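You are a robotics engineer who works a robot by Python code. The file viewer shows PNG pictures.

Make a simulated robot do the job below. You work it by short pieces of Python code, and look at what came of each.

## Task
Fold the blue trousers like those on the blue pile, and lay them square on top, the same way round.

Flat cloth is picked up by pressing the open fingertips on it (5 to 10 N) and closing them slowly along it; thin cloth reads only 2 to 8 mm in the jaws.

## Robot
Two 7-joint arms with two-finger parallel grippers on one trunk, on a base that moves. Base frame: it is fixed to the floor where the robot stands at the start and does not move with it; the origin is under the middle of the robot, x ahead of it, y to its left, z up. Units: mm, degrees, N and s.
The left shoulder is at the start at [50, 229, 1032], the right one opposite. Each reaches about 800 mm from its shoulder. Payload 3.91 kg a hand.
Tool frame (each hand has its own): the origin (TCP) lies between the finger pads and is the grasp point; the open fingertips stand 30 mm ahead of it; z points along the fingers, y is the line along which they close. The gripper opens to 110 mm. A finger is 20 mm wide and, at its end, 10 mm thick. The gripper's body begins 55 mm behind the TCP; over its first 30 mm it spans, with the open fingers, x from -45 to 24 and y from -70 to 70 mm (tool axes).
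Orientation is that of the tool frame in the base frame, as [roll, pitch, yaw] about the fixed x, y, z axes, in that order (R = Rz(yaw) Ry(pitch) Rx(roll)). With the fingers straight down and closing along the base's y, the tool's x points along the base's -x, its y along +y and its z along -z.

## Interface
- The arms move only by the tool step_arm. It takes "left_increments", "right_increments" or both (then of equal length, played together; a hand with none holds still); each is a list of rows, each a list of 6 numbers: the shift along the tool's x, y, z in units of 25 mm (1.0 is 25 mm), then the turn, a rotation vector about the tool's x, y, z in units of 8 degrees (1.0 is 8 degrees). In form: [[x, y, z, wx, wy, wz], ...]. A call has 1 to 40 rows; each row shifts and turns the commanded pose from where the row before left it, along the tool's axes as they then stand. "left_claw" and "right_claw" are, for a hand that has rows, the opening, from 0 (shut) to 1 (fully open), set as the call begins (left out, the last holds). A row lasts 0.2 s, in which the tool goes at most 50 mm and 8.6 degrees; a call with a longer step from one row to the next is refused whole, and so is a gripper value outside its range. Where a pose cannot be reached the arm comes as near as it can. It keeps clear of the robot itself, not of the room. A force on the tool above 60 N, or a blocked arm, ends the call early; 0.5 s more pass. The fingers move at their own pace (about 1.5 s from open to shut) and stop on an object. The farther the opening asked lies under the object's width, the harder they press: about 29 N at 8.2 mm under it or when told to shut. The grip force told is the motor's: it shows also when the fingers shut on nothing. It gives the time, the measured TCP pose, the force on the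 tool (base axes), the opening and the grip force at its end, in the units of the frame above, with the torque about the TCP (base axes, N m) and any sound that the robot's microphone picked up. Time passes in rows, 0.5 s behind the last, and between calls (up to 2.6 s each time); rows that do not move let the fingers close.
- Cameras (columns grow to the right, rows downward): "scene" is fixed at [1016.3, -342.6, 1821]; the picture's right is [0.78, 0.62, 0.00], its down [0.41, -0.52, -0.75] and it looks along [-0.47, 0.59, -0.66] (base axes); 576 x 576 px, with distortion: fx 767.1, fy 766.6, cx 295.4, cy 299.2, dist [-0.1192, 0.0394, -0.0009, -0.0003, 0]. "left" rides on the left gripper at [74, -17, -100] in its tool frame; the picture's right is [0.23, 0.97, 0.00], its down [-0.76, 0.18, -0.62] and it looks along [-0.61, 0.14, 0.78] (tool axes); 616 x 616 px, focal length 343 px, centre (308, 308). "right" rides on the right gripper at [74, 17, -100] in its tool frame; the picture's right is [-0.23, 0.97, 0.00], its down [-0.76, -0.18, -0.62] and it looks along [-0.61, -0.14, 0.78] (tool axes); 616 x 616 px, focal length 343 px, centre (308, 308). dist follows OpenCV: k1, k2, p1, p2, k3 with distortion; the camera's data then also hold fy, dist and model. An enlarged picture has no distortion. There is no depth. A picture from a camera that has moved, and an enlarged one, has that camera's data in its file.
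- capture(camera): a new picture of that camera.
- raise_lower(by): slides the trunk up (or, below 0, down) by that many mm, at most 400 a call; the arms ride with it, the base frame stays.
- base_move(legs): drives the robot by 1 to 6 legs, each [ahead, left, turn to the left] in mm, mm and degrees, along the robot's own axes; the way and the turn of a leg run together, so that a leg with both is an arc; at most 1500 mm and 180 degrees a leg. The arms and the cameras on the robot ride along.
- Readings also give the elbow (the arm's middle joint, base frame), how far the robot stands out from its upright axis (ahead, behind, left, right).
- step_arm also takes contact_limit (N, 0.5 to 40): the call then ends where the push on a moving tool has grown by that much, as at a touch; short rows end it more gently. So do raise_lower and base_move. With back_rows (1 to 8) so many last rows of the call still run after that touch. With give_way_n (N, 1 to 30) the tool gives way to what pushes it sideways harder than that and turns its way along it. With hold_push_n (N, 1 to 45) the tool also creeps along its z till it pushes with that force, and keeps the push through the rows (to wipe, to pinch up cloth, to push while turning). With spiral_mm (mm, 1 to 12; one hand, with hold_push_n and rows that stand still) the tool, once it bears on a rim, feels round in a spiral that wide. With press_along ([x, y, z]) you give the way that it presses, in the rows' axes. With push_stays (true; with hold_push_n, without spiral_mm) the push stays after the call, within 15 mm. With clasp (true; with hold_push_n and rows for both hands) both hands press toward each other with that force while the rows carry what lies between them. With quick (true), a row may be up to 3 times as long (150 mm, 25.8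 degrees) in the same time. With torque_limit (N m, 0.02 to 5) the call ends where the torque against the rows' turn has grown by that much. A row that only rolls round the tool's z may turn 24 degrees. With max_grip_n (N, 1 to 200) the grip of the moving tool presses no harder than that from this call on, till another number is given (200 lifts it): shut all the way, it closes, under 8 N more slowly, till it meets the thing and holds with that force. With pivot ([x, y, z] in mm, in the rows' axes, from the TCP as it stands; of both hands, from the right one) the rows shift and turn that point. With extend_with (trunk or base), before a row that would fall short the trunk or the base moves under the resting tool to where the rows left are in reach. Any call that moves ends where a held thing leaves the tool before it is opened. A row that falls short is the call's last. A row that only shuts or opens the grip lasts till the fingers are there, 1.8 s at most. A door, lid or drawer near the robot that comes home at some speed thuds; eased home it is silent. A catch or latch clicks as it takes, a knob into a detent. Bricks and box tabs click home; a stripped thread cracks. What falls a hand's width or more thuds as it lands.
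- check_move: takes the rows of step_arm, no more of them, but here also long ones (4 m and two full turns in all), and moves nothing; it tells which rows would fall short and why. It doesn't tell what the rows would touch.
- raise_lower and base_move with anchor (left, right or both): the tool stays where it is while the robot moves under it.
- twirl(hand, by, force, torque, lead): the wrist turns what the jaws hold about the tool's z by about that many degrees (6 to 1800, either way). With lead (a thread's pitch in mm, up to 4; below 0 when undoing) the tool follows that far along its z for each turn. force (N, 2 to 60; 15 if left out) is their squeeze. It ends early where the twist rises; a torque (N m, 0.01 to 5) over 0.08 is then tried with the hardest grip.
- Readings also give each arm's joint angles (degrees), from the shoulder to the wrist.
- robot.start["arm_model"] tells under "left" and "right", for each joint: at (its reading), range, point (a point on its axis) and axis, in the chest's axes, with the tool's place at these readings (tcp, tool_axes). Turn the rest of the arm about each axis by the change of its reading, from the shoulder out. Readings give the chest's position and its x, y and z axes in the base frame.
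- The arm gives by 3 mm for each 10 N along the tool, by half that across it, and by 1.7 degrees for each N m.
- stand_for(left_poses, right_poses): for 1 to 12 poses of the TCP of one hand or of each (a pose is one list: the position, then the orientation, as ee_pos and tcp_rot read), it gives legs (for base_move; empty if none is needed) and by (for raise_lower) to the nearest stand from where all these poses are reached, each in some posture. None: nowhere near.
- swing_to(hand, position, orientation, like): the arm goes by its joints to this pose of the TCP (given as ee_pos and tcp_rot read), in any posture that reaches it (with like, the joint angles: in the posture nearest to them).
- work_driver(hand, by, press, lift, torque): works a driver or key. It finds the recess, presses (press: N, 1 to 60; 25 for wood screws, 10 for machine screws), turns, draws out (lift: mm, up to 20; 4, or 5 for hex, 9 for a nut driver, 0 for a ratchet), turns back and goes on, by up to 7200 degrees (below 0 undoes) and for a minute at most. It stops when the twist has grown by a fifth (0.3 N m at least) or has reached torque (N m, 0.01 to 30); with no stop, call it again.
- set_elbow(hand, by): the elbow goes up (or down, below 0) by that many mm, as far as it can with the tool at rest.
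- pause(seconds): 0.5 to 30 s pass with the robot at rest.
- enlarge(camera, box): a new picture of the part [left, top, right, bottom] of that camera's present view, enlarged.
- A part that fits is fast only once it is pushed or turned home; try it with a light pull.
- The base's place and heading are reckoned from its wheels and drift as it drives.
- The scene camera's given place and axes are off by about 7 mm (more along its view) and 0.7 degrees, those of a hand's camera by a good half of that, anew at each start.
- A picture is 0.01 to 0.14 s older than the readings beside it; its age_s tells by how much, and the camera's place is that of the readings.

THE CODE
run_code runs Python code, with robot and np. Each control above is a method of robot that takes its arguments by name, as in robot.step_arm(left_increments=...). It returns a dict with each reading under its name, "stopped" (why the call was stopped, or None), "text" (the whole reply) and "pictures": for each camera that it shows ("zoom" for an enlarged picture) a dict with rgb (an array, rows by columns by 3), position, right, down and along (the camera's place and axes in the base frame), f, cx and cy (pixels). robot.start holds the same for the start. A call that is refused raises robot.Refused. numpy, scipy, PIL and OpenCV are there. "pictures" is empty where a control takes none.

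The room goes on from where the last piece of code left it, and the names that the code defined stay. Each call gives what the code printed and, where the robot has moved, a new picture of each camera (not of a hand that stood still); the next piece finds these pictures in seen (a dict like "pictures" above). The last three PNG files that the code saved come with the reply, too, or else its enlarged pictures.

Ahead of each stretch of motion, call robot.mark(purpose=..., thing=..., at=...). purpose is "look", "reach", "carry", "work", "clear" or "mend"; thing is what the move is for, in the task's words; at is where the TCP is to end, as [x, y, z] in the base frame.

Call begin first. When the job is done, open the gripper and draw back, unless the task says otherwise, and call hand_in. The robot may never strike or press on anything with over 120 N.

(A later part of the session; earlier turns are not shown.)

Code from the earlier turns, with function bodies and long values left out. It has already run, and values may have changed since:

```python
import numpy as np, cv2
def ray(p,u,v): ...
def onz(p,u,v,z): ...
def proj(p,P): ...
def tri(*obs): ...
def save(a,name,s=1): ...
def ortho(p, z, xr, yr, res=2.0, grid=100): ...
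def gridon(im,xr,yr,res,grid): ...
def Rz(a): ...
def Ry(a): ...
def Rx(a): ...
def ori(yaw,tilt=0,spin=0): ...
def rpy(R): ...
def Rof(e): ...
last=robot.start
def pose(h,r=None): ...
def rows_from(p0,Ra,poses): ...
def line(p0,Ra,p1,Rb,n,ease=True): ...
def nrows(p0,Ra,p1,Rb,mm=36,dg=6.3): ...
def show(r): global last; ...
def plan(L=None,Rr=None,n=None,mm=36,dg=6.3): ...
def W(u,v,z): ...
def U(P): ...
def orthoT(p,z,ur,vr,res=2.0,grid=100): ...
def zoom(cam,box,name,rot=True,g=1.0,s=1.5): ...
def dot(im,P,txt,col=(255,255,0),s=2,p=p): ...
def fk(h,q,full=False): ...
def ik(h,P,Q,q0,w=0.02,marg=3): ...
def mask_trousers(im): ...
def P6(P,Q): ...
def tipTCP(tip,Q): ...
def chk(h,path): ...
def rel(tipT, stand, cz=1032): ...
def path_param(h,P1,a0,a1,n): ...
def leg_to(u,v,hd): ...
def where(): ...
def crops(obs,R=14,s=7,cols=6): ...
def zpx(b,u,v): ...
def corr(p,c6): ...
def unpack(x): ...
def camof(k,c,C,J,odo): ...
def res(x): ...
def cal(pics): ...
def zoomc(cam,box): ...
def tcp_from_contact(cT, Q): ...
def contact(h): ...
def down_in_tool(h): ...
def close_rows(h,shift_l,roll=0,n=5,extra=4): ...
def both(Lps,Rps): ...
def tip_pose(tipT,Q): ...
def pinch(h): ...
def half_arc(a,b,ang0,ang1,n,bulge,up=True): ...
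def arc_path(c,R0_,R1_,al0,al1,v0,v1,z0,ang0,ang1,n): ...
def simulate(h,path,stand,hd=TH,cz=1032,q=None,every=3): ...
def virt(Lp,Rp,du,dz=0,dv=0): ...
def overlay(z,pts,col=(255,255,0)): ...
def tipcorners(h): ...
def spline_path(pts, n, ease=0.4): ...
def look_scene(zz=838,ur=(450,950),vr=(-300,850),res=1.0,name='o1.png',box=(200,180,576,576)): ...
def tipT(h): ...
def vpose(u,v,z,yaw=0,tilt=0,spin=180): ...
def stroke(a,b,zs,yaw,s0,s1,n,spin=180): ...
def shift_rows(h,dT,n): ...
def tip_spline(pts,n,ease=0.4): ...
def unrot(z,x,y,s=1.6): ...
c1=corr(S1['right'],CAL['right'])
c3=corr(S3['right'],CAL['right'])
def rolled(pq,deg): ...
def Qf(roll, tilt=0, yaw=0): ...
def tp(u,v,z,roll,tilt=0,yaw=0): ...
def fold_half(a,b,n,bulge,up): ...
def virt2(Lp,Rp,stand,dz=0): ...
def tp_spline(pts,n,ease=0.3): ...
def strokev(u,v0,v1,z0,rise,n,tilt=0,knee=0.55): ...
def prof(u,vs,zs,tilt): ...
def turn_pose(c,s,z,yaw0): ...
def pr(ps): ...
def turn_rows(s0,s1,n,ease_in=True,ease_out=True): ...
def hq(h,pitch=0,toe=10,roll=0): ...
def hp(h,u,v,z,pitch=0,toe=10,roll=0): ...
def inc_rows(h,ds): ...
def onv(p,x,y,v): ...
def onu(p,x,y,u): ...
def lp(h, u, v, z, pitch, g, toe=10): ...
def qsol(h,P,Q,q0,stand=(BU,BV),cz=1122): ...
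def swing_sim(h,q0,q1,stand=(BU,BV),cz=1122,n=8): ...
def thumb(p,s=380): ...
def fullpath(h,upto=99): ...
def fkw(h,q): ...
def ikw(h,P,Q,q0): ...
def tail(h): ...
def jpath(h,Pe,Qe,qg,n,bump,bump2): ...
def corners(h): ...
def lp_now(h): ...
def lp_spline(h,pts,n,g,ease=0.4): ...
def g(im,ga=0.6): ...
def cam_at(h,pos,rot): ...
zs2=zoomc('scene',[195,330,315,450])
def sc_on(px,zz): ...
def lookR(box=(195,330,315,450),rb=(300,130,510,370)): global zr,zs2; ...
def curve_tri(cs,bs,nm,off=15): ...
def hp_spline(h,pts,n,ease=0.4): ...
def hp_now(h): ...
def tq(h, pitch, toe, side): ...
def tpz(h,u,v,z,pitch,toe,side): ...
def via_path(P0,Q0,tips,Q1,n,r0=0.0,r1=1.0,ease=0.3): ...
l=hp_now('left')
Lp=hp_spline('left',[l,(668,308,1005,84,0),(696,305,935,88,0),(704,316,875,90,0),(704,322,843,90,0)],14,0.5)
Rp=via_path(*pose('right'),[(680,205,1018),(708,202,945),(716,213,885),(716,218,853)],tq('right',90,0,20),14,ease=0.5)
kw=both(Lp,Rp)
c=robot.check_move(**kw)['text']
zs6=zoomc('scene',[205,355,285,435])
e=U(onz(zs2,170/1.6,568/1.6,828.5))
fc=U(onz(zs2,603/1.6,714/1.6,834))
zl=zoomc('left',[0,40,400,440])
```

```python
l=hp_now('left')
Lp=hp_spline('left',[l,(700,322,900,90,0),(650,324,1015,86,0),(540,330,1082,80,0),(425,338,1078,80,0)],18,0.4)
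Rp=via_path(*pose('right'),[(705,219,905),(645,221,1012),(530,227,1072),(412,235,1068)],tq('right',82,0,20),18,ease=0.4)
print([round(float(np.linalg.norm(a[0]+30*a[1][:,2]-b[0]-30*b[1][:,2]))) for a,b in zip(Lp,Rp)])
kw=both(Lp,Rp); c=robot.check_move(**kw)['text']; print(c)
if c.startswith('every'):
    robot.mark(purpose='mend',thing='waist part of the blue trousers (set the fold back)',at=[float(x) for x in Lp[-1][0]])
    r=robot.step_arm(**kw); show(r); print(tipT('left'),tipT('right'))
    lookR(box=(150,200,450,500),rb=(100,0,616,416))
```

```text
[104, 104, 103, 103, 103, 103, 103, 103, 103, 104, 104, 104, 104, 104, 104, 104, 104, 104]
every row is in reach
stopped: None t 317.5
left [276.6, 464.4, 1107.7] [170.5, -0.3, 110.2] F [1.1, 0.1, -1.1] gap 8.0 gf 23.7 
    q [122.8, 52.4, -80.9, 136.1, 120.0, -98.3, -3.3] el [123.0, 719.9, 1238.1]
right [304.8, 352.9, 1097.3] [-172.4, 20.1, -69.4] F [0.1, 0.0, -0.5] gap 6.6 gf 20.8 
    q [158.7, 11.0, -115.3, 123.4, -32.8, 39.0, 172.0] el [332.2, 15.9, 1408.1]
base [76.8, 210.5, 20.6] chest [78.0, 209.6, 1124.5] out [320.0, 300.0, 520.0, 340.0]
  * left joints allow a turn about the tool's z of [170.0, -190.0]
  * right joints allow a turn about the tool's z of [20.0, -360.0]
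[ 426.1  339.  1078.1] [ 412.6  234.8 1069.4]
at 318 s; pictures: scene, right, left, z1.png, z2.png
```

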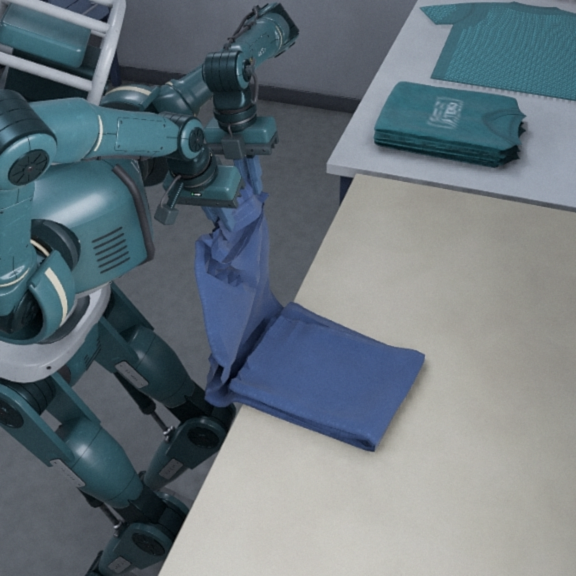

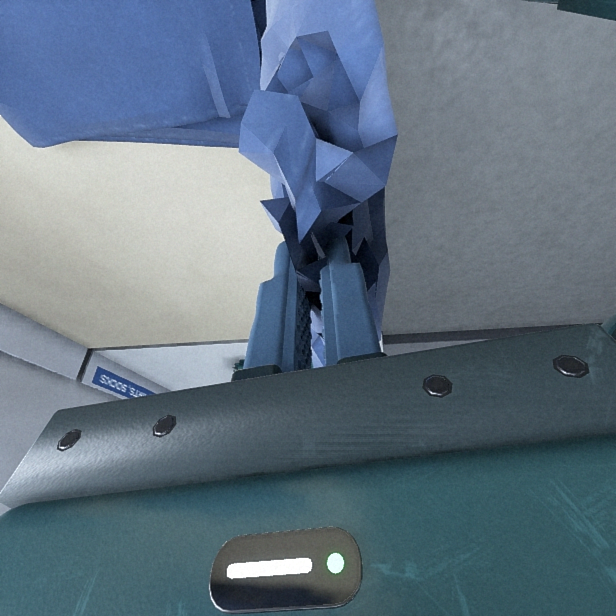

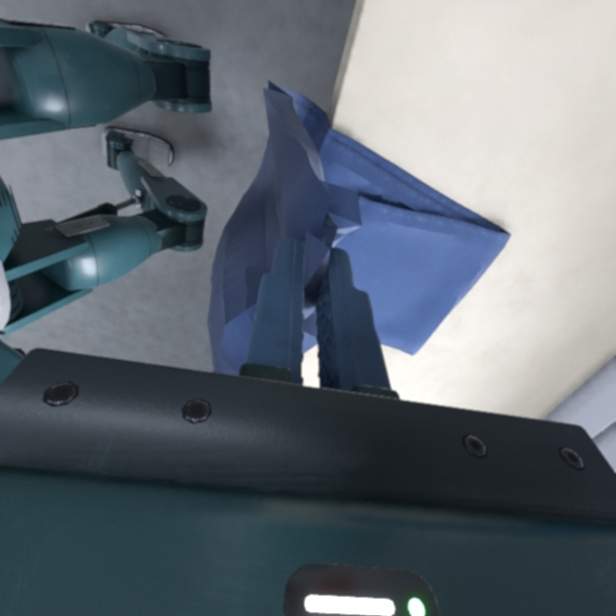

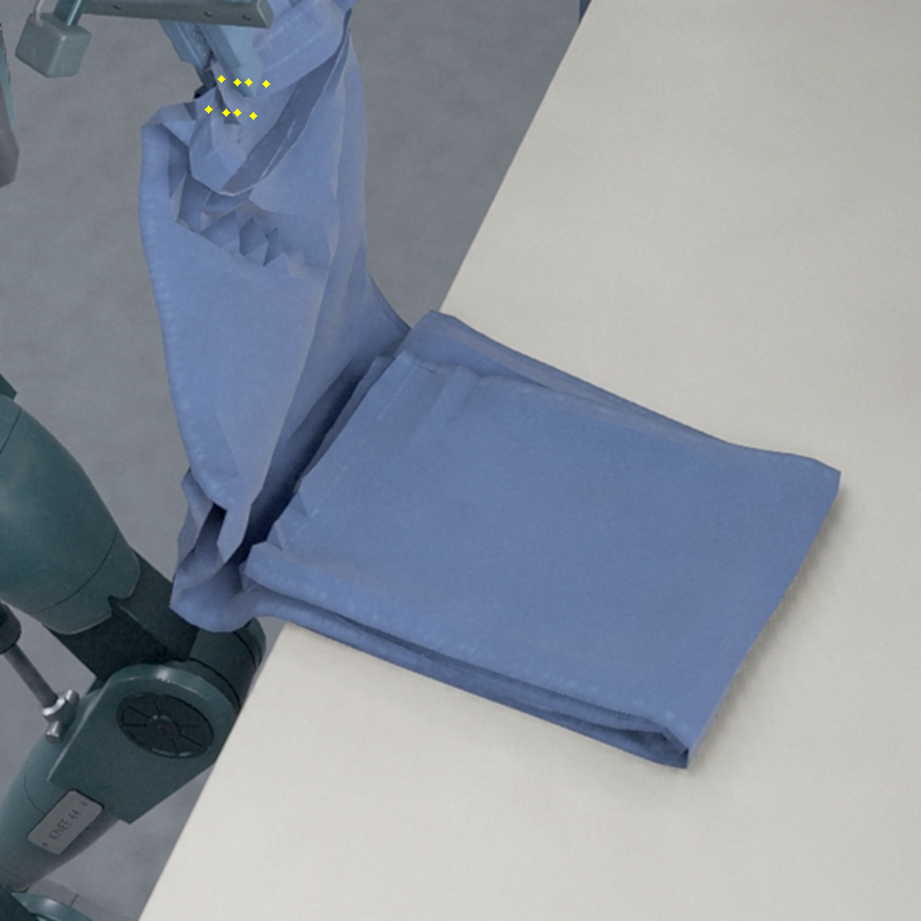

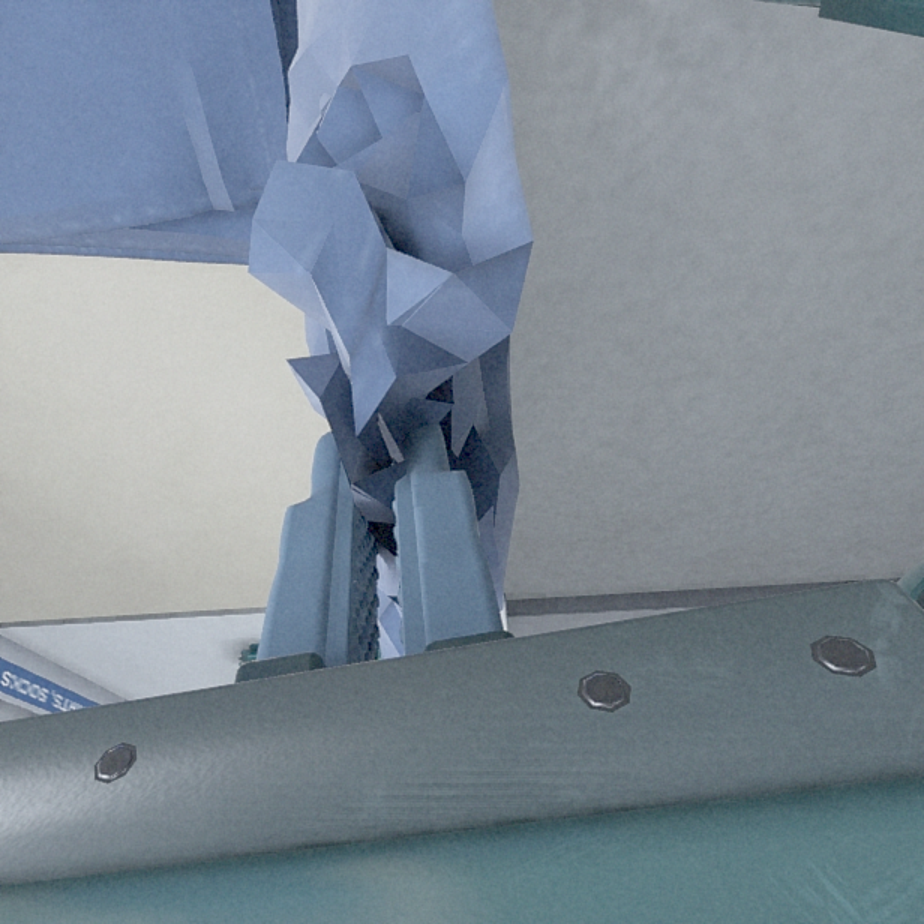

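```python
import inspect
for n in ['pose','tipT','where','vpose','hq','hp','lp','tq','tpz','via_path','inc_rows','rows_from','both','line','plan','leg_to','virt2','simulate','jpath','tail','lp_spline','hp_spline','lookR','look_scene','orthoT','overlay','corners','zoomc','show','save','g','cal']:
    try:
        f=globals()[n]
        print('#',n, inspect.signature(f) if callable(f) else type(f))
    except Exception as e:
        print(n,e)
print(where())
print(last['text'][:2500])
```

```text
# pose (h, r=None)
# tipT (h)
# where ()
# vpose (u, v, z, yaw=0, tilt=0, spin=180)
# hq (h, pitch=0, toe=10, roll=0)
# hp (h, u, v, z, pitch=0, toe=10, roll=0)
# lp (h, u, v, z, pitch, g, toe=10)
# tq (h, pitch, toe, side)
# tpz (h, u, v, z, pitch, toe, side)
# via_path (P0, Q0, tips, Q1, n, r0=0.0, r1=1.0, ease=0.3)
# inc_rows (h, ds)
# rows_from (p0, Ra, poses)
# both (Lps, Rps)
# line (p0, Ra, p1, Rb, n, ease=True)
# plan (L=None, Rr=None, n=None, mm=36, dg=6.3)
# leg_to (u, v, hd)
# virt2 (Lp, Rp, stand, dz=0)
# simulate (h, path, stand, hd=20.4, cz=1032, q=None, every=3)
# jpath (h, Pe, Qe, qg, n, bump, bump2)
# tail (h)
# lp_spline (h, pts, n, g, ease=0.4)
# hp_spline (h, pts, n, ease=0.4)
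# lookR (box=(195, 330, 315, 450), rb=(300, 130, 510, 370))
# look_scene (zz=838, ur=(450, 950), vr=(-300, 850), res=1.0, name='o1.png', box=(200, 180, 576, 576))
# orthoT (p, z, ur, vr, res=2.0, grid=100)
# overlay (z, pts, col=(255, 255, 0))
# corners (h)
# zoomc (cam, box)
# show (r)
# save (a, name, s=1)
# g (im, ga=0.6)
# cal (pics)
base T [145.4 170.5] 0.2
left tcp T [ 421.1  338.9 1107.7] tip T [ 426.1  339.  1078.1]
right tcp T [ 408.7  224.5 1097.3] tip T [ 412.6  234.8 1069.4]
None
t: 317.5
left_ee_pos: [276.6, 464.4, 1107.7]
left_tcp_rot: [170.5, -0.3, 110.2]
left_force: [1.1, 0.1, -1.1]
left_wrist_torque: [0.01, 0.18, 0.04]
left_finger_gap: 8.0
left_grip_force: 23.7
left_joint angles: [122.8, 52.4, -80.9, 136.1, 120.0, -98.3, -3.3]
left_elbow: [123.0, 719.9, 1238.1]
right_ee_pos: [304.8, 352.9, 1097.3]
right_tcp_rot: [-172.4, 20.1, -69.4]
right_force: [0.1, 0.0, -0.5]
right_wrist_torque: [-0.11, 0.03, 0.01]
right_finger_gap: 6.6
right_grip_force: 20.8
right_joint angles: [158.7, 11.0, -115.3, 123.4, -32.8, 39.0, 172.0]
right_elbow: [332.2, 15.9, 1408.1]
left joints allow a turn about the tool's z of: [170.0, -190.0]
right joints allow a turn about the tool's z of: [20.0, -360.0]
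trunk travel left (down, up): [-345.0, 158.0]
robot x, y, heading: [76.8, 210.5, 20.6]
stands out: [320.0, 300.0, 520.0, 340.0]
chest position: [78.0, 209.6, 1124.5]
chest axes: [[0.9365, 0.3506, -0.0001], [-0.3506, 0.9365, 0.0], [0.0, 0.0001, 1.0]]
at 318 s; pictures: none, as the robot has not moved
```

```python
from PIL import Image
ps={}
for c in ['scene','left','right']:
    r=robot.capture(camera=c)
    ps[c]=r['pictures'][c]
save(g(ps['scene']['rgb']),'a_scene.png',1.5)
save(g(ps['left']['rgb']),'a_left.png',1.3)
save(g(ps['right']['rgb']),'a_right.png',1.3)
```

```text
at 318 s; pictures: a_scene.png, a_left.png, a_right.png
```

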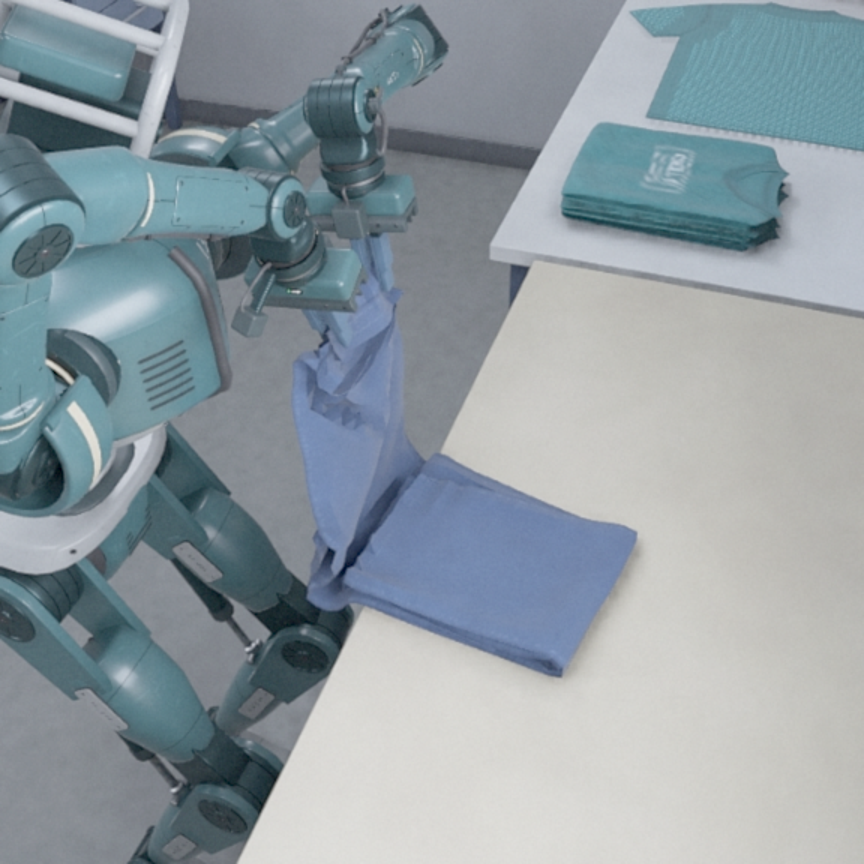

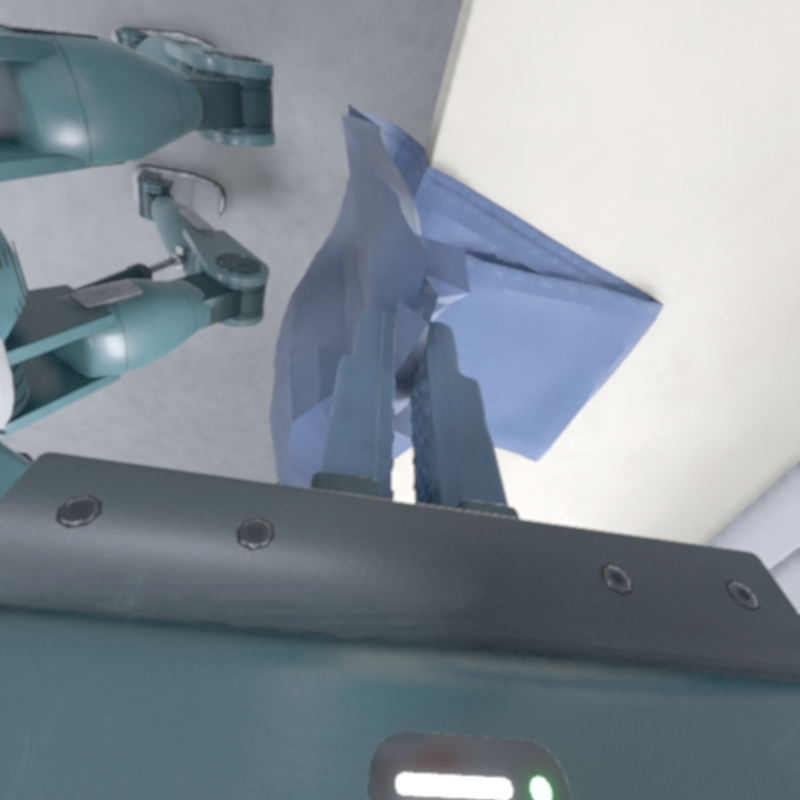

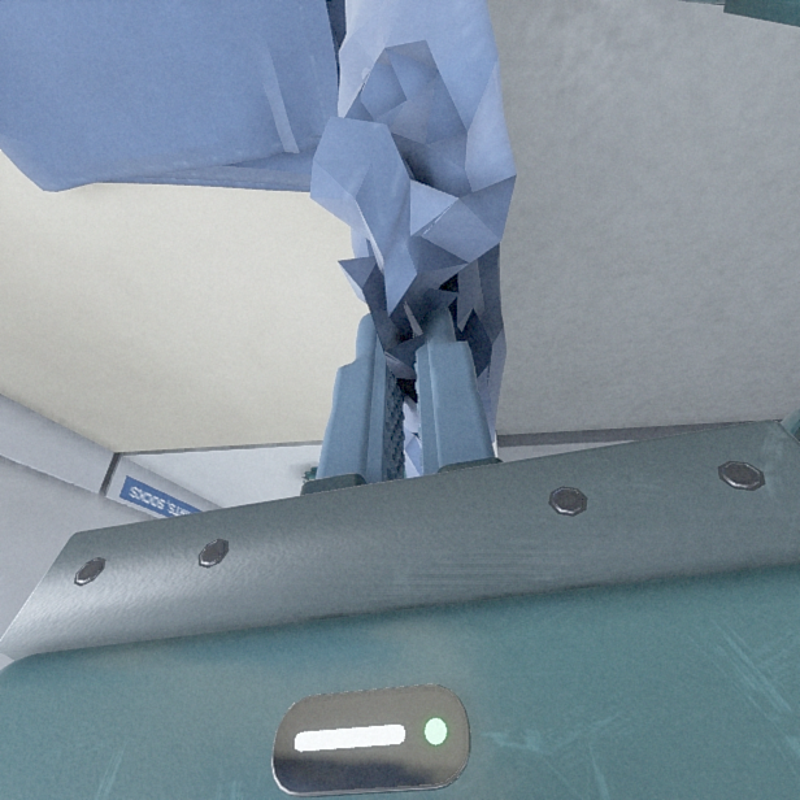

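```python
r=robot.enlarge(camera='scene',box=[170,250,370,450])
save(g(r['pictures']['zoom']['rgb']),'z1.png',1.5)
r=robot.enlarge(camera='scene',box=[195,345,295,445])
save(g(r['pictures']['zoom']['rgb']),'z2.png',1.5)
```

```text
at 318 s; pictures: z1.png, z2.png
```

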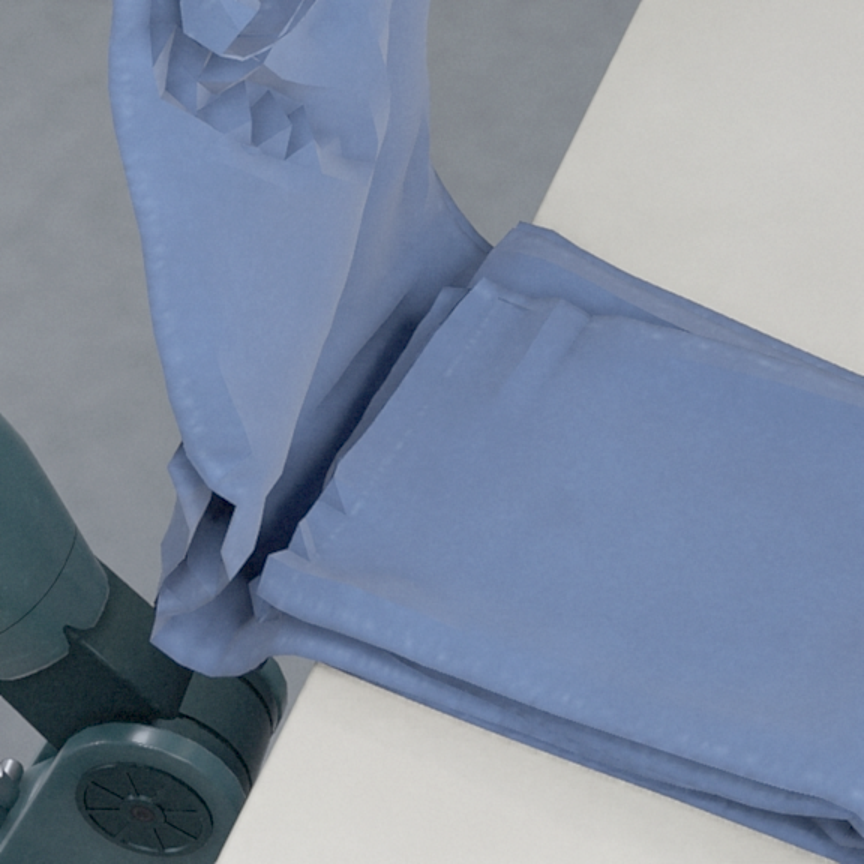

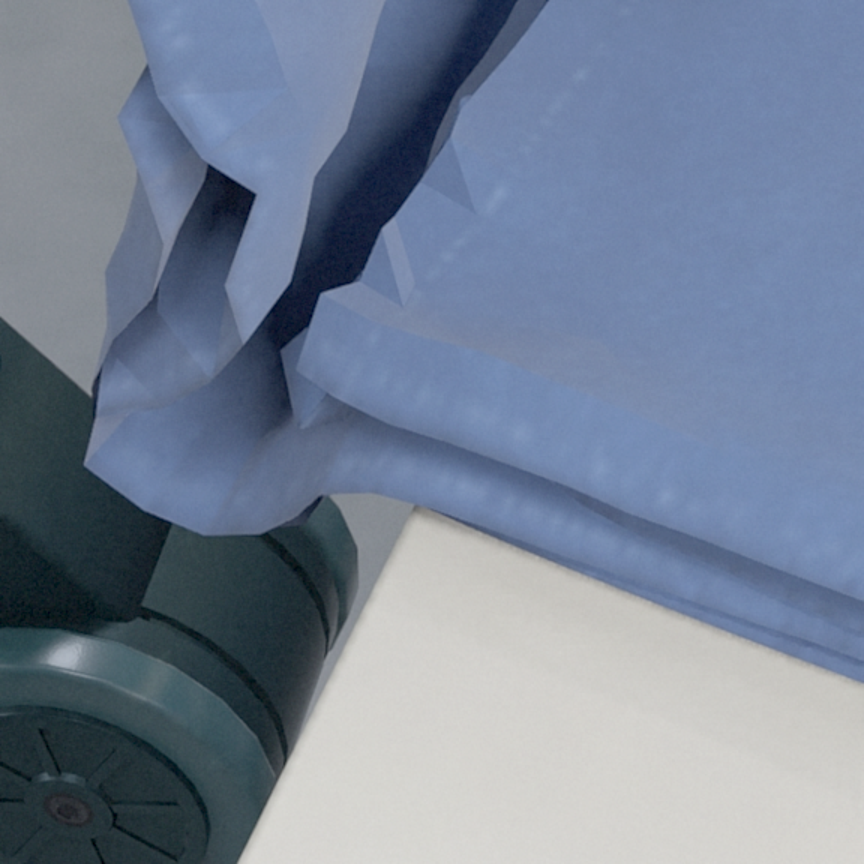

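```python
PL,QL=pose('left'); PR,QR=pose('right')
print(type(QL), np.shape(QL))
def tipof(P,Q):
    M=Q if isinstance(Q,np.ndarray) else Q.as_matrix()
    return U(P+30*M[:,2])
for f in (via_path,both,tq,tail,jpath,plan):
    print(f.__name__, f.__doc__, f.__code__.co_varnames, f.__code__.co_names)
n=22
Lt=[(480,332,1072),(565,324,1056),(637,319,1008),(688,320,930),(702,322,862)]
Rt=[(468,230,1060),(556,221,1042),(625,216,996),(672,216,927),(685,218,870)]
Lp=via_path(PL,QL,Lt,tq('left',88,0,0),n)
Rp=via_path(PR,QR,Rt,tq('right',88,0,20),n)
for a,b in zip(Lp,Rp):
    ta,tb=tipof(*a),tipof(*b)
    print(np.round(ta),np.round(tb),round(np.linalg.norm(ta-tb)), round(np.hypot(ta[0]-480,ta[2]-852)), round(np.hypot(tb[0]-480,tb[2]-852)))
kw=both(Lp,Rp)
print(kw.keys() if isinstance(kw,dict) else type(kw))
```

```text
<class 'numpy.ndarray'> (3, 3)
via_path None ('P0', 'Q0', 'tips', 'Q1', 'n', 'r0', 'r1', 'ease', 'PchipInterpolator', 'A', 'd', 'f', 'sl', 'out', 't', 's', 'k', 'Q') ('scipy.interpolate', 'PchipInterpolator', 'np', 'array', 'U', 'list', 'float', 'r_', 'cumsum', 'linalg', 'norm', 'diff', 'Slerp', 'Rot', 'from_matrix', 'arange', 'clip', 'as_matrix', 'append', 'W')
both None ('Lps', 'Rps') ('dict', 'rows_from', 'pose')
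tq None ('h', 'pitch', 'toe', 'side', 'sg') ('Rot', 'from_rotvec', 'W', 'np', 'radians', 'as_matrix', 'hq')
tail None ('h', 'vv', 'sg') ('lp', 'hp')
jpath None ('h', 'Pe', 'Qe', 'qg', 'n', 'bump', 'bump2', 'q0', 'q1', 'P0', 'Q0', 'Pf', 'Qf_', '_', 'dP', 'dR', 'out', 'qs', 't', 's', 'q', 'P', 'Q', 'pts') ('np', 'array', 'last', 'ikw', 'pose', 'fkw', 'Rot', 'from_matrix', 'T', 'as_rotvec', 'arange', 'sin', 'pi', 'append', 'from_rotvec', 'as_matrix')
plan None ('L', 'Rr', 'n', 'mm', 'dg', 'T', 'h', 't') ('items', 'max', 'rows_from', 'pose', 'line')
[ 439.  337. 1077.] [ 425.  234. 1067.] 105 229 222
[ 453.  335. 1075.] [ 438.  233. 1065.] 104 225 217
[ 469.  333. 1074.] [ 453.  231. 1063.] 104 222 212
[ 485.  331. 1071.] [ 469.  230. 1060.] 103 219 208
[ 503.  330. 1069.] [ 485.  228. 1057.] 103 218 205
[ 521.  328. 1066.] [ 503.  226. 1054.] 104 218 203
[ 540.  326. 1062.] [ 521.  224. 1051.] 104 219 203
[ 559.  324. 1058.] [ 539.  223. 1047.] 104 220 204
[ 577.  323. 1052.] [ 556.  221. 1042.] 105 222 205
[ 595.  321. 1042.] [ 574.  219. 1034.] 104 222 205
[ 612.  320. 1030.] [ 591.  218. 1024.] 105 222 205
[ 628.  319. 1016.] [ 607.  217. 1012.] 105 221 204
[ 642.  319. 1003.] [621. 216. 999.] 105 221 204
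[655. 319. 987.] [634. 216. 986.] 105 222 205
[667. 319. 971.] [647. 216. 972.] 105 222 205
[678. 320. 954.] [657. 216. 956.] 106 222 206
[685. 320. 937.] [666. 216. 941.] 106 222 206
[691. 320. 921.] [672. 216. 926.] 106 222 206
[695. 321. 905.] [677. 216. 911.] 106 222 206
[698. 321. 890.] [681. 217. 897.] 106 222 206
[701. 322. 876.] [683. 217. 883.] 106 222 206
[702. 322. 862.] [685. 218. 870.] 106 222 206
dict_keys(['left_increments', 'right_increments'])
at 318 s; pictures: none, as the robot has not moved
```

```python
c=robot.check_move(**kw); print(c['text'][:600])
```

```text
every row is in reach
at 318 s; pictures: scene
```

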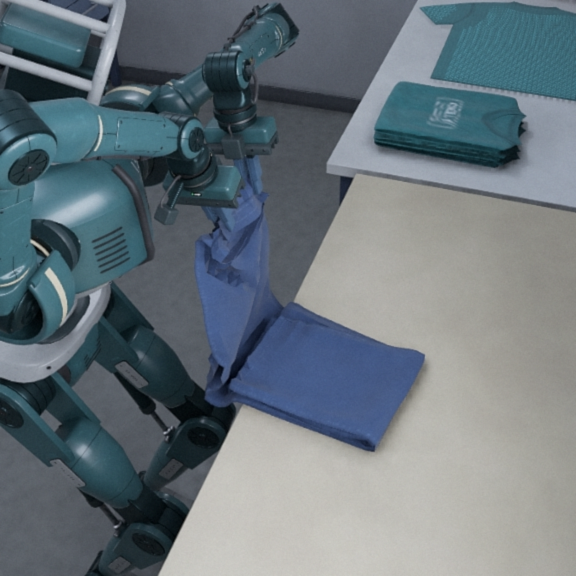

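```python
robot.mark(purpose='work',thing='blue trousers',at=[float(x) for x in Lp[-1][0]])
k=14
r=robot.step_arm(**both(Lp[:k],Rp[:k])); show(r); print(where())
r=robot.enlarge(camera='scene',box=[190,290,370,470])
save(g(r['pictures']['zoom']['rgb']),'z1.png',1.5)
r=robot.enlarge(camera='scene',box=[195,345,295,445])
save(g(r['pictures']['zoom']['rgb']),'z2.png',1.5)
```

```text
stopped: None t 321.2
left [501.3, 526.2, 1018.8] [175.5, -0.1, 110.4] F [0.4, -0.7, -1.0] gap 8.0 gf 23.8 
    q [103.6, 34.1, -94.0, 90.6, 97.5, -91.0, -33.8] el [234.1, 680.0, 1185.9]
right [520.9, 412.1, 1014.0] [-175.8, 19.9, -69.6] F [-0.3, -0.5, -0.2] gap 6.6 gf 20.2 
    q [126.1, 8.4, -127.5, 86.7, -39.4, 48.4, 143.1] el [455.9, 75.1, 1297.1]
base [76.9, 210.5, 20.6] chest [77.8, 209.7, 1124.3] out [560.0, 300.0, 450.0, 330.0]
  * left joints allow a turn about the tool's z of [130.0, -210.0]
  * right joints allow a turn about the tool's z of [50.0, -330.0]
base T [145.5 170.5] 0.2
left tcp T [ 653.3  318.5 1018.8] tip T [655.6 318.5 988.9]
right tcp T [ 631.9  204.7 1014. ] tip T [634.1 214.9 985.9]
None
at 322 s; pictures: scene, right, left, z1.png, z2.png
```

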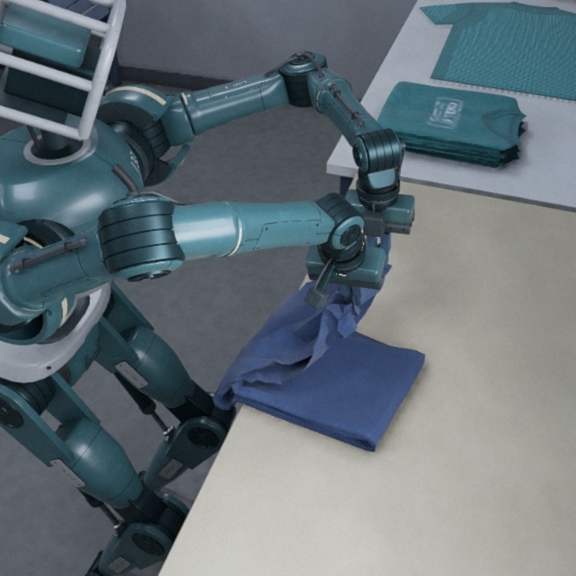

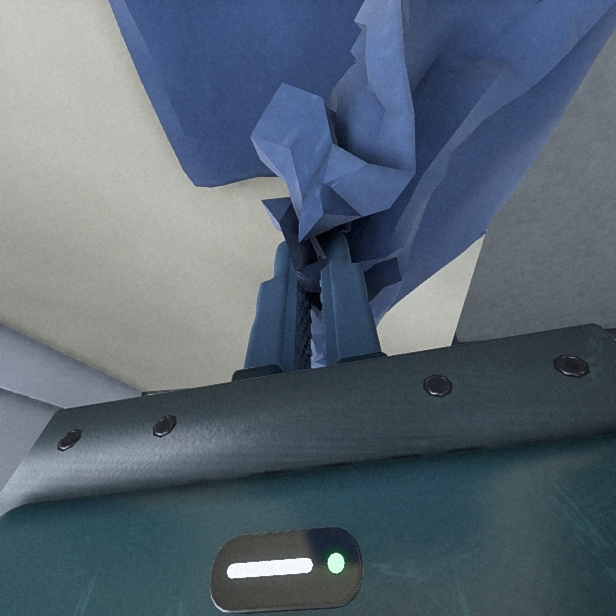

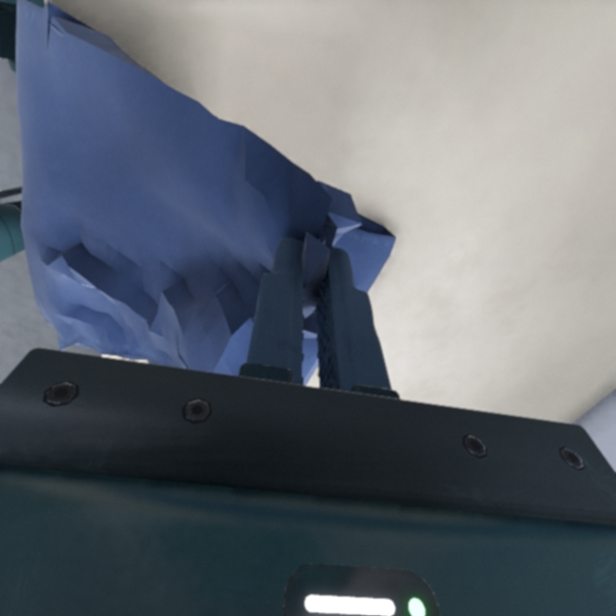

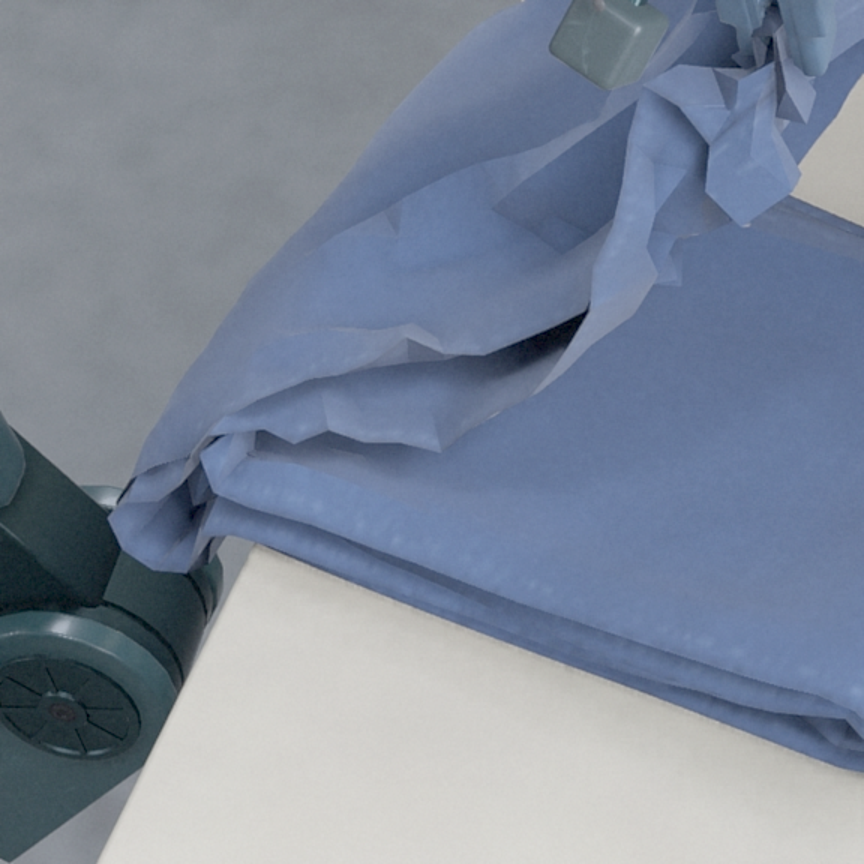

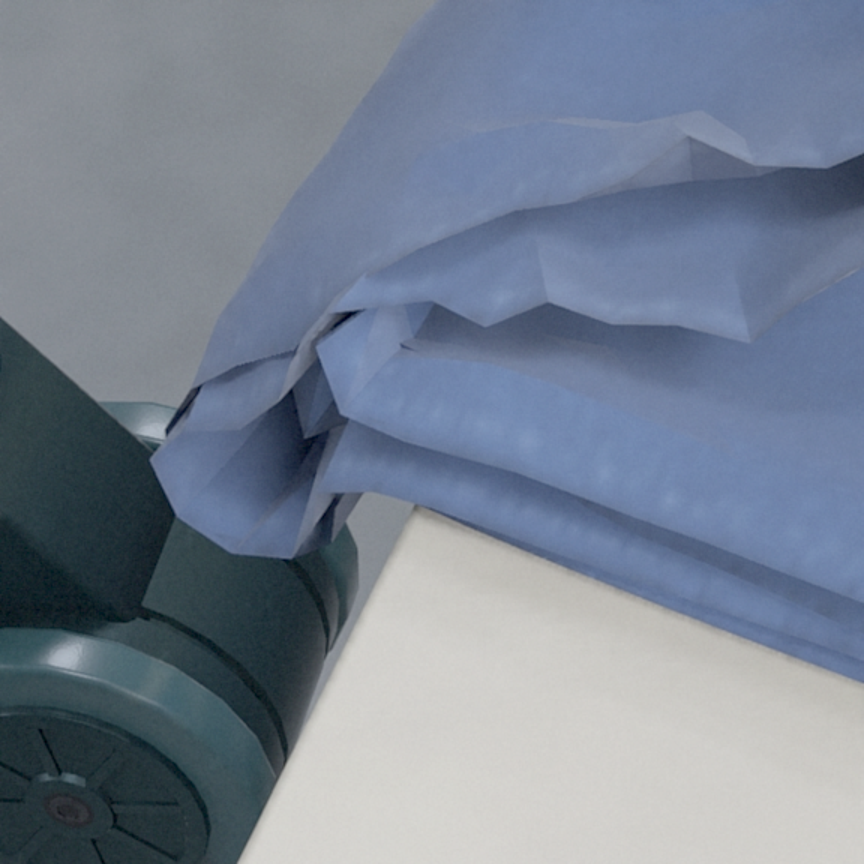

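```python
PL,QL=pose('left'); PR,QR=pose('right')
Lp=via_path(PL,QL,[(686,320,928),(699,322,878),(701,322,850)],tq('left',88,0,0),9)
Rp=via_path(PR,QR,[(667,214,927),(680,216,882),(682,217,858)],tq('right',88,0,20),9)
r=robot.step_arm(**both(Lp,Rp)); show(r); print(where())
r=robot.enlarge(camera='scene',box=[190,270,450,530])
save(g(r['pictures']['zoom']['rgb']),'z1.png',1.5)
r=robot.enlarge(camera='scene',box=[195,345,295,445])
save(g(r['pictures']['zoom']['rgb']),'z2.png',1.5)
```

```text
stopped: None t 324.3
left [544.5, 544.8, 880.1] [177.5, 0.3, 110.3] F [0.6, -0.6, 0.2] gap 8.0 gf 23.0 
    q [89.7, 28.2, -99.6, 76.2, 90.4, -78.5, -42.0] el [264.1, 661.0, 1119.1]
right [565.4, 430.6, 887.0] [-178.4, 19.9, -69.8] F [0.3, 0.3, 0.7] gap 6.6 gf 20.4 
    q [106.7, 3.1, -130.8, 70.3, -41.9, 45.2, 133.8] el [487.9, 117.0, 1200.0]
base [76.8, 210.5, 20.6] chest [78.2, 209.7, 1123.8] out [610.0, 300.0, 430.0, 300.0]
  * left joints allow a turn about the tool's z of [130.0, -210.0]
  * right joints allow a turn about the tool's z of [50.0, -310.0]
base T [145.4 170.5] 0.2
left tcp T [700.3 320.8 880.1] tip T [701.6 320.7 850.1]
right tcp T [680.  206.5 887. ] tip T [680.9 216.7 858.8]
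None
at 324 s; pictures: scene, right, left, z1.png, z2.png
```

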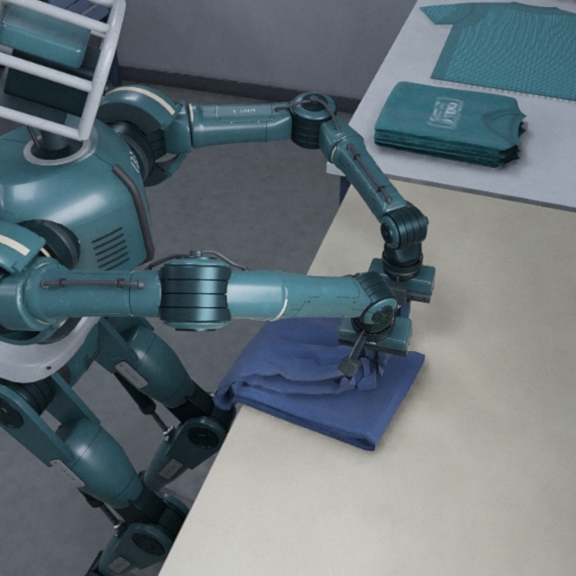

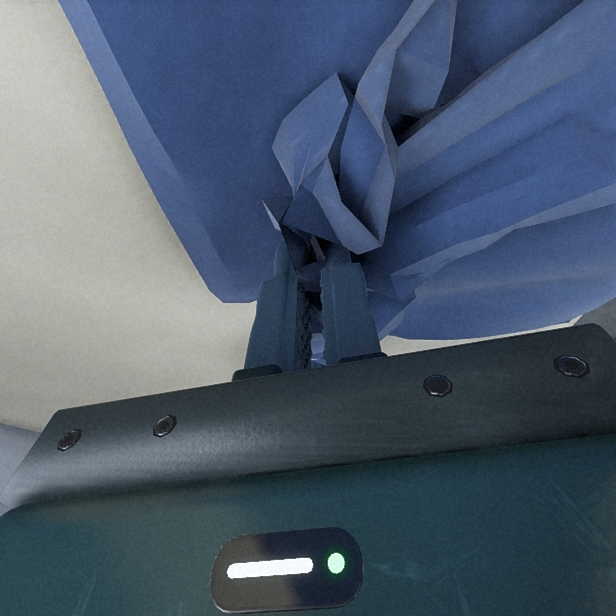

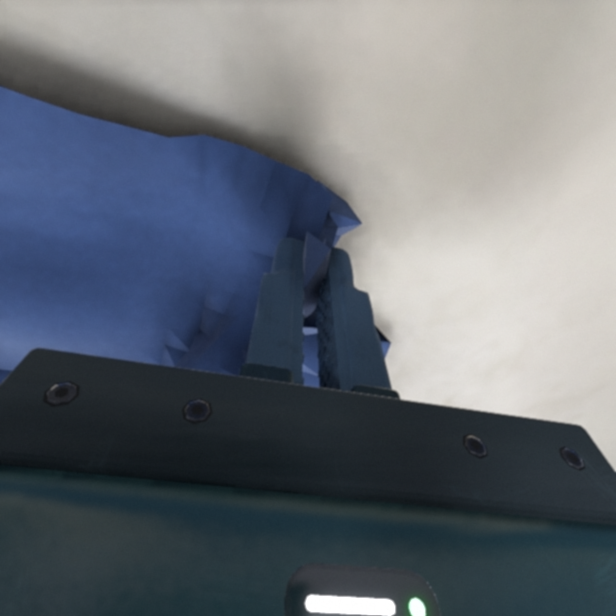

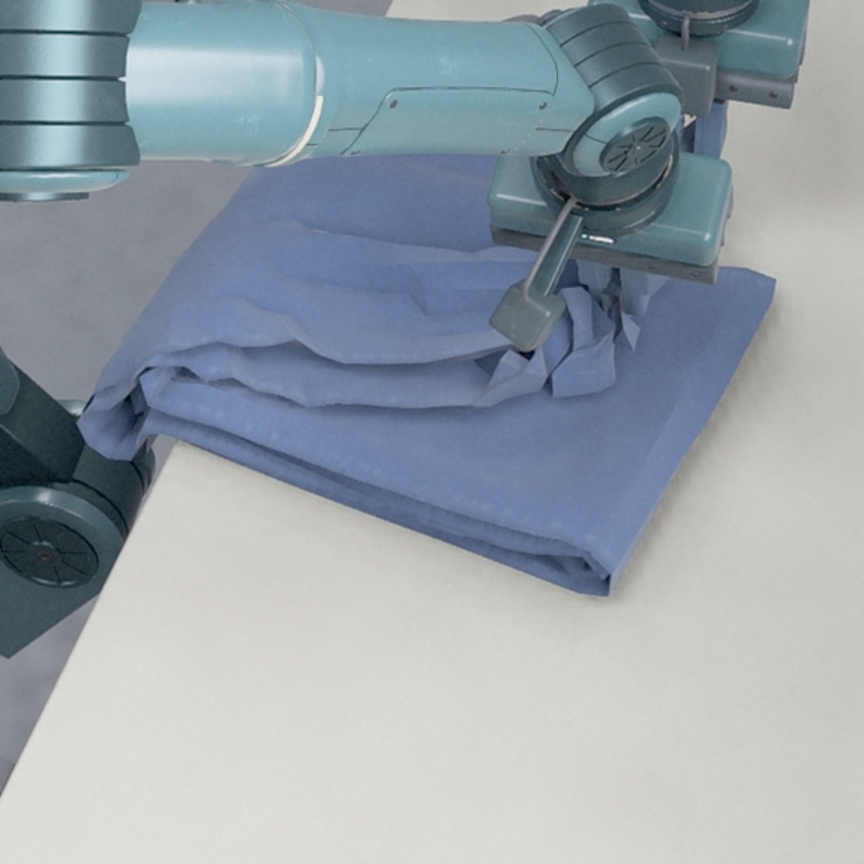

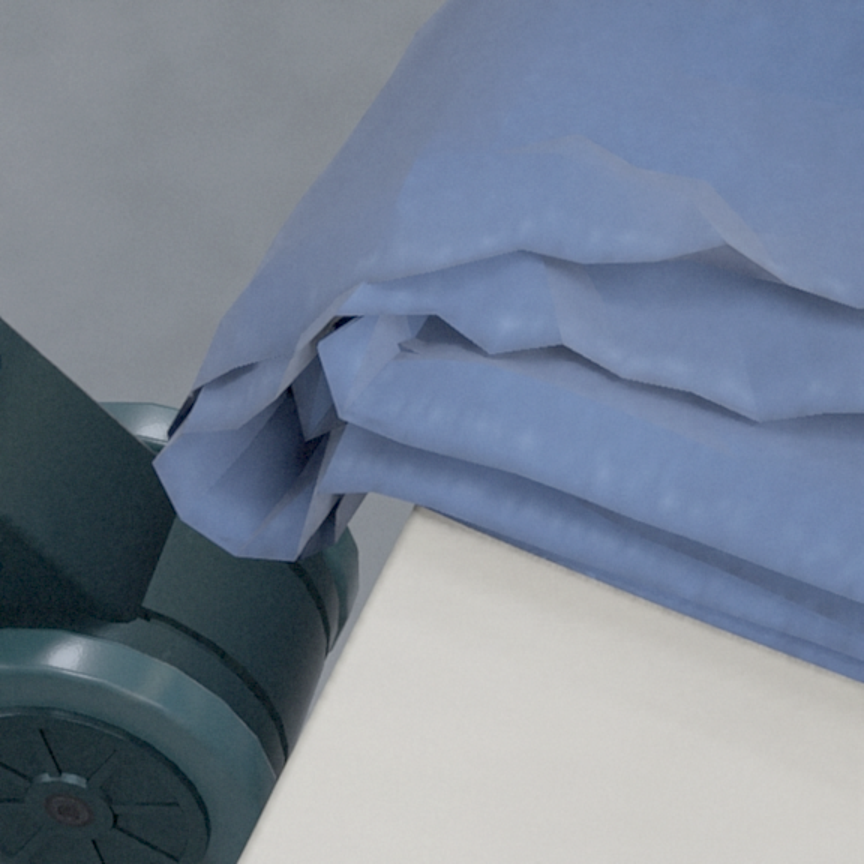

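```python
import os,glob
def ispic(x): return isinstance(x,dict) and 'rgb' in x and 'position' in x
for k_,v_ in list(globals().items()):
    if ispic(v_):
        print(k_, v_['rgb'].shape, np.round(U(np.array(v_['position']))), np.round(v_['along'],2))
    elif isinstance(v_,dict):
        for k2,v2 in v_.items():
            if ispic(v2): print(k_,k2, v2['rgb'].shape, np.round(U(np.array(v2['position']))))
print(sorted(glob.glob('*.png'),key=os.path.getmtime))
```

```text
seen scene (576, 576, 3) [ 833. -675. 1821.]
seen right (616, 616, 3) [661. 104. 957.]
seen left (616, 616, 3) [679. 395. 979.]
p (576, 576, 3) [ 834. -677. 1819.] [-0.5  0.6 -0.7]
S0 scene (576, 576, 3) [ 833. -675. 1821.]
S0 right (616, 616, 3) [ 329.  -95. 1209.]
S0 left (616, 616, 3) [ 368.  333. 1162.]
z1 (576, 576, 3) [ 833. -675. 1821.] [-0.5  0.6 -0.7]
z2 (576, 576, 3) [ 834. -677. 1819.] [-0.5  0.6 -0.7]
z3 (576, 576, 3) [ 833. -675. 1821.] [-0.5  0.6 -0.7]
z (576, 576, 3) [ 834. -677. 1819.] [-0.5  0.6 -0.7]
S1 scene (576, 576, 3) [ 833. -675. 1821.]
S1 right (616, 616, 3) [ 435. -305. 1249.]
S1 left (616, 616, 3) [ 401.  234. 1344.]
zp (616, 616, 3) [ 435. -305. 1249.] [ 0.7 -0.4 -0.6]
za (576, 576, 3) [ 834. -677. 1819.] [-0.5  0.6 -0.7]
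zb (616, 616, 3) [711. 686. 978.] [-0.2  0.1 -1. ]
zc (616, 616, 3) [741. -97. 919.] [ 0.2 -1.  -0.2]
zl (616, 616, 3) [685. 396. 971.] [ 0.3 -0.5 -0.8]
zl2 (616, 616, 3) [ 401.  234. 1344.] [ 0.8  0.3 -0.4]
zs (576, 576, 3) [ 834. -677. 1819.] [-0.5  0.6 -0.7]
S3 scene (576, 576, 3) [ 833. -675. 1821.]
S3 right (616, 616, 3) [ 514. -563. 1118.]
S3 left (616, 616, 3) [ 754.  227. 1117.]
zs3 (576, 576, 3) [ 833. -675. 1821.] [-0.5  0.6 -0.7]
S4 scene (576, 576, 3) [ 833. -675. 1821.]
S4 right (616, 616, 3) [ 932. -189. 1118.]
S4 left (616, 616, 3) [ 882.  637. 1117.]
c4 scene (576, 576, 3) [ 834. -677. 1819.]
c4 right (616, 616, 3) [ 931. -186. 1117.]
c4 left (616, 616, 3) [ 885.  639. 1114.]
S5 left (616, 616, 3) [ 957.  639. 1114.]
S5 right (616, 616, 3) [1005. -186. 1116.]
S5 scene (576, 576, 3) [ 834. -677. 1819.]
S6 scene (576, 576, 3) [ 834. -677. 1819.]
S6 right (616, 616, 3) [1064. -167. 1002.]
S6 left (616, 616, 3) [1035.  652.  999.]
S7 scene (576, 576, 3) [ 834. -677. 1819.]
S7 right (616, 616, 3) [1062. -132.  974.]
S7 left (616, 616, 3) [1045.  618.  980.]
s0 (576, 576, 3) [ 834. -677. 1819.] [-0.5  0.6 -0.7]
S8 left (616, 616, 3) [1031.  657.  980.]
S8 right (616, 616, 3) [1062. -172.  973.]
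S8 scene (576, 576, 3) [ 834. -677. 1819.]
pl (616, 616, 3) [ 704.  398. 1009.] [ 0.3 -0.5 -0.8]
S9 left (616, 616, 3) [1033.  646.  980.]
S9 right (616, 616, 3) [1067. -171.  974.]
S9 scene (576, 576, 3) [ 834. -677. 1819.]
S10 scene (576, 576, 3) [ 834. -677. 1819.]
S10 right (616, 616, 3) [ 778. -175. 1186.]
S10 left (616, 616, 3) [ 811.  651. 1157.]
S11 scene (576, 576, 3) [ 834. -677. 1819.]
S11 right (616, 616, 3) [ 540. -186.  993.]
S11 left (616, 616, 3) [ 613.  649. 1002.]
S12 scene (576, 576, 3) [ 834. -677. 1819.]
S12 right (616, 616, 3) [ 672. -155. 1092.]
S12 left (616, 616, 3) [ 734.  649. 1088.]
S13 left (616, 616, 3) [ 836.  650. 1178.]
S13 right (616, 616, 3) [ 774. -155. 1182.]
S13 scene (576, 576, 3) [ 834. -677. 1819.]
S14 left (616, 616, 3) [860. 614. 974.]
S14 right (616, 616, 3) [ 731. -160.  978.]
S14 scene (576, 576, 3) [ 834. -677. 1819.]
S15 left (616, 616, 3) [816. 533. 984.]
S15 right (616, 616, 3) [761. 135. 989.]
S15 scene (576, 576, 3) [ 834. -677. 1819.]
S16 left (616, 616, 3) [ 740.  291. 1081.]
S16 right (616, 616, 3) [ 714. -142. 1086.]
S16 scene (576, 576, 3) [ 834. -677. 1819.]
S17 scene (576, 576, 3) [ 834. -677. 1819.]
S17 right (616, 616, 3) [ 785. -190.  961.]
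S17 left (616, 616, 3) [ 740.  291. 1081.]
S18 (616, 616, 3) [ 735. -126.  986.] [-0.  -0.6 -0.8]
S19 scene (576, 576, 3) [ 834. -677. 1819.]
S19 right (616, 616, 3) [741. -97. 919.]
S19 left (616, 616, 3) [ 740.  291. 1081.]
c1 (616, 616, 3) [ 435. -308. 1249.] [ 0.7 -0.4 -0.6]
c3 (616, 616, 3) [ 514. -561. 1117.] [ 0.   0.1 -1. ]
S20 left (616, 616, 3) [ 814. -167. 1011.]
S20 right (616, 616, 3) [ 622. -203. 1022.]
S20 scene (576, 576, 3) [ 834. -677. 1819.]
c0 (616, 616, 3) [ 367.  332. 1158.] [ 0.6  0.1 -0.8]
r0 (616, 616, 3) [ 329.  -98. 1208.] [ 0.6 -0.1 -0.8]
S21 left (616, 616, 3) [ 873.  740. 1017.]
S21 right (616, 616, 3) [ 701.  707. 1026.]
S21 scene (576, 576, 3) [ 834. -677. 1819.]
S22 scene (576, 576, 3) [ 834. -677. 1819.]
S22 right (616, 616, 3) [ 713.  217. 1138.]
S22 left (616, 616, 3) [ 876.  246. 1127.]
S23 left (616, 616, 3) [ 886.  207. 1011.]
S23 right (616, 616, 3) [ 722.  178. 1026.]
S23 scene (576, 576, 3) [ 834. -677. 1819.]
zr (616, 616, 3) [ 382.  124. 1164.] [-0.1  0.9 -0.5]
sc (576, 576, 3) [ 834. -677. 1819.] [-0.5  0.6 -0.7]
zA (576, 576, 3) [ 834. -677. 1819.] [-0.5  0.6 -0.7]
picA left (616, 616, 3) [ 618.  404. 1051.]
picA right (616, 616, 3) [ 669.   10. 1052.]
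zB (576, 576, 3) [ 834. -677. 1819.] [-0.5  0.6 -0.7]
SG scene (576, 576, 3) [ 834. -677. 1819.]
SG right (616, 616, 3) [275. -31. 717.]
SG left (616, 616, 3) [279. 379. 713.]
pR (616, 616, 3) [275. -31. 717.] [0.2 0.9 0.4]
pL (616, 616, 3) [279. 379. 713.] [ 0.8 -0.5  0.4]
zs2 (576, 576, 3) [ 834. -677. 1819.] [-0.5  0.6 -0.7]
S left (616, 616, 3) [ 886.  207. 1011.]
S right (616, 616, 3) [ 722.  178. 1026.]
S scene (576, 576, 3) [ 834. -677. 1819.]
c1_ (616, 616, 3) [684. 246. 994.] [-0.3  0.5 -0.8]
c2_ (616, 616, 3) [684. 246. 967.] [-0.3  0.5 -0.8]
zr3 (616, 616, 3) [566. -83. 908.] [-0.7  0.7 -0.1]
zr4 (616, 616, 3) [542.  34. 902.] [-0.8  0.6  0. ]
zs4 (576, 576, 3) [ 834. -677. 1819.] [-0.5  0.6 -0.7]
zs5 (576, 576, 3) [ 834. -677. 1819.] [-0.5  0.6 -0.7]
zC (576, 576, 3) [ 834. -677. 1819.] [-0.5  0.6 -0.7]
zs6 (576, 576, 3) [ 834. -677. 1819.] [-0.5  0.6 -0.7]
ps scene (576, 576, 3) [ 833. -675. 1821.]
ps left (616, 616, 3) [ 388.  412. 1204.]
ps right (616, 616, 3) [ 380.  122. 1164.]
['o_scene.png', 'o_right.png', 'o_left.png', 'pile.png', 'body.png', 'o0.png', 'c.png', 'b.png', 'a.png', 's.png', 'o2.png', 'm3.png', 'm.png', 'm2.png', 'o1.png', 'z3.png', 'a_scene.png', 'a_left.png', 'a_right.png', 'z1.png', 'z2.png']
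at 324 s; pictures: none, as the robot has not moved
```

```python
save(g(c1['rgb']),'a.png',1.4)
save(g(c3['rgb']),'b.png',1.4)
o=orthoT(c1,866,(480,960),(-720,-320),res=0.6,grid=50)
print(type(o))
save(g(np.array(o)),'c.png',1)
```

```text
<class 'numpy.ndarray'>
at 324 s; pictures: a.png, b.png, c.png
```

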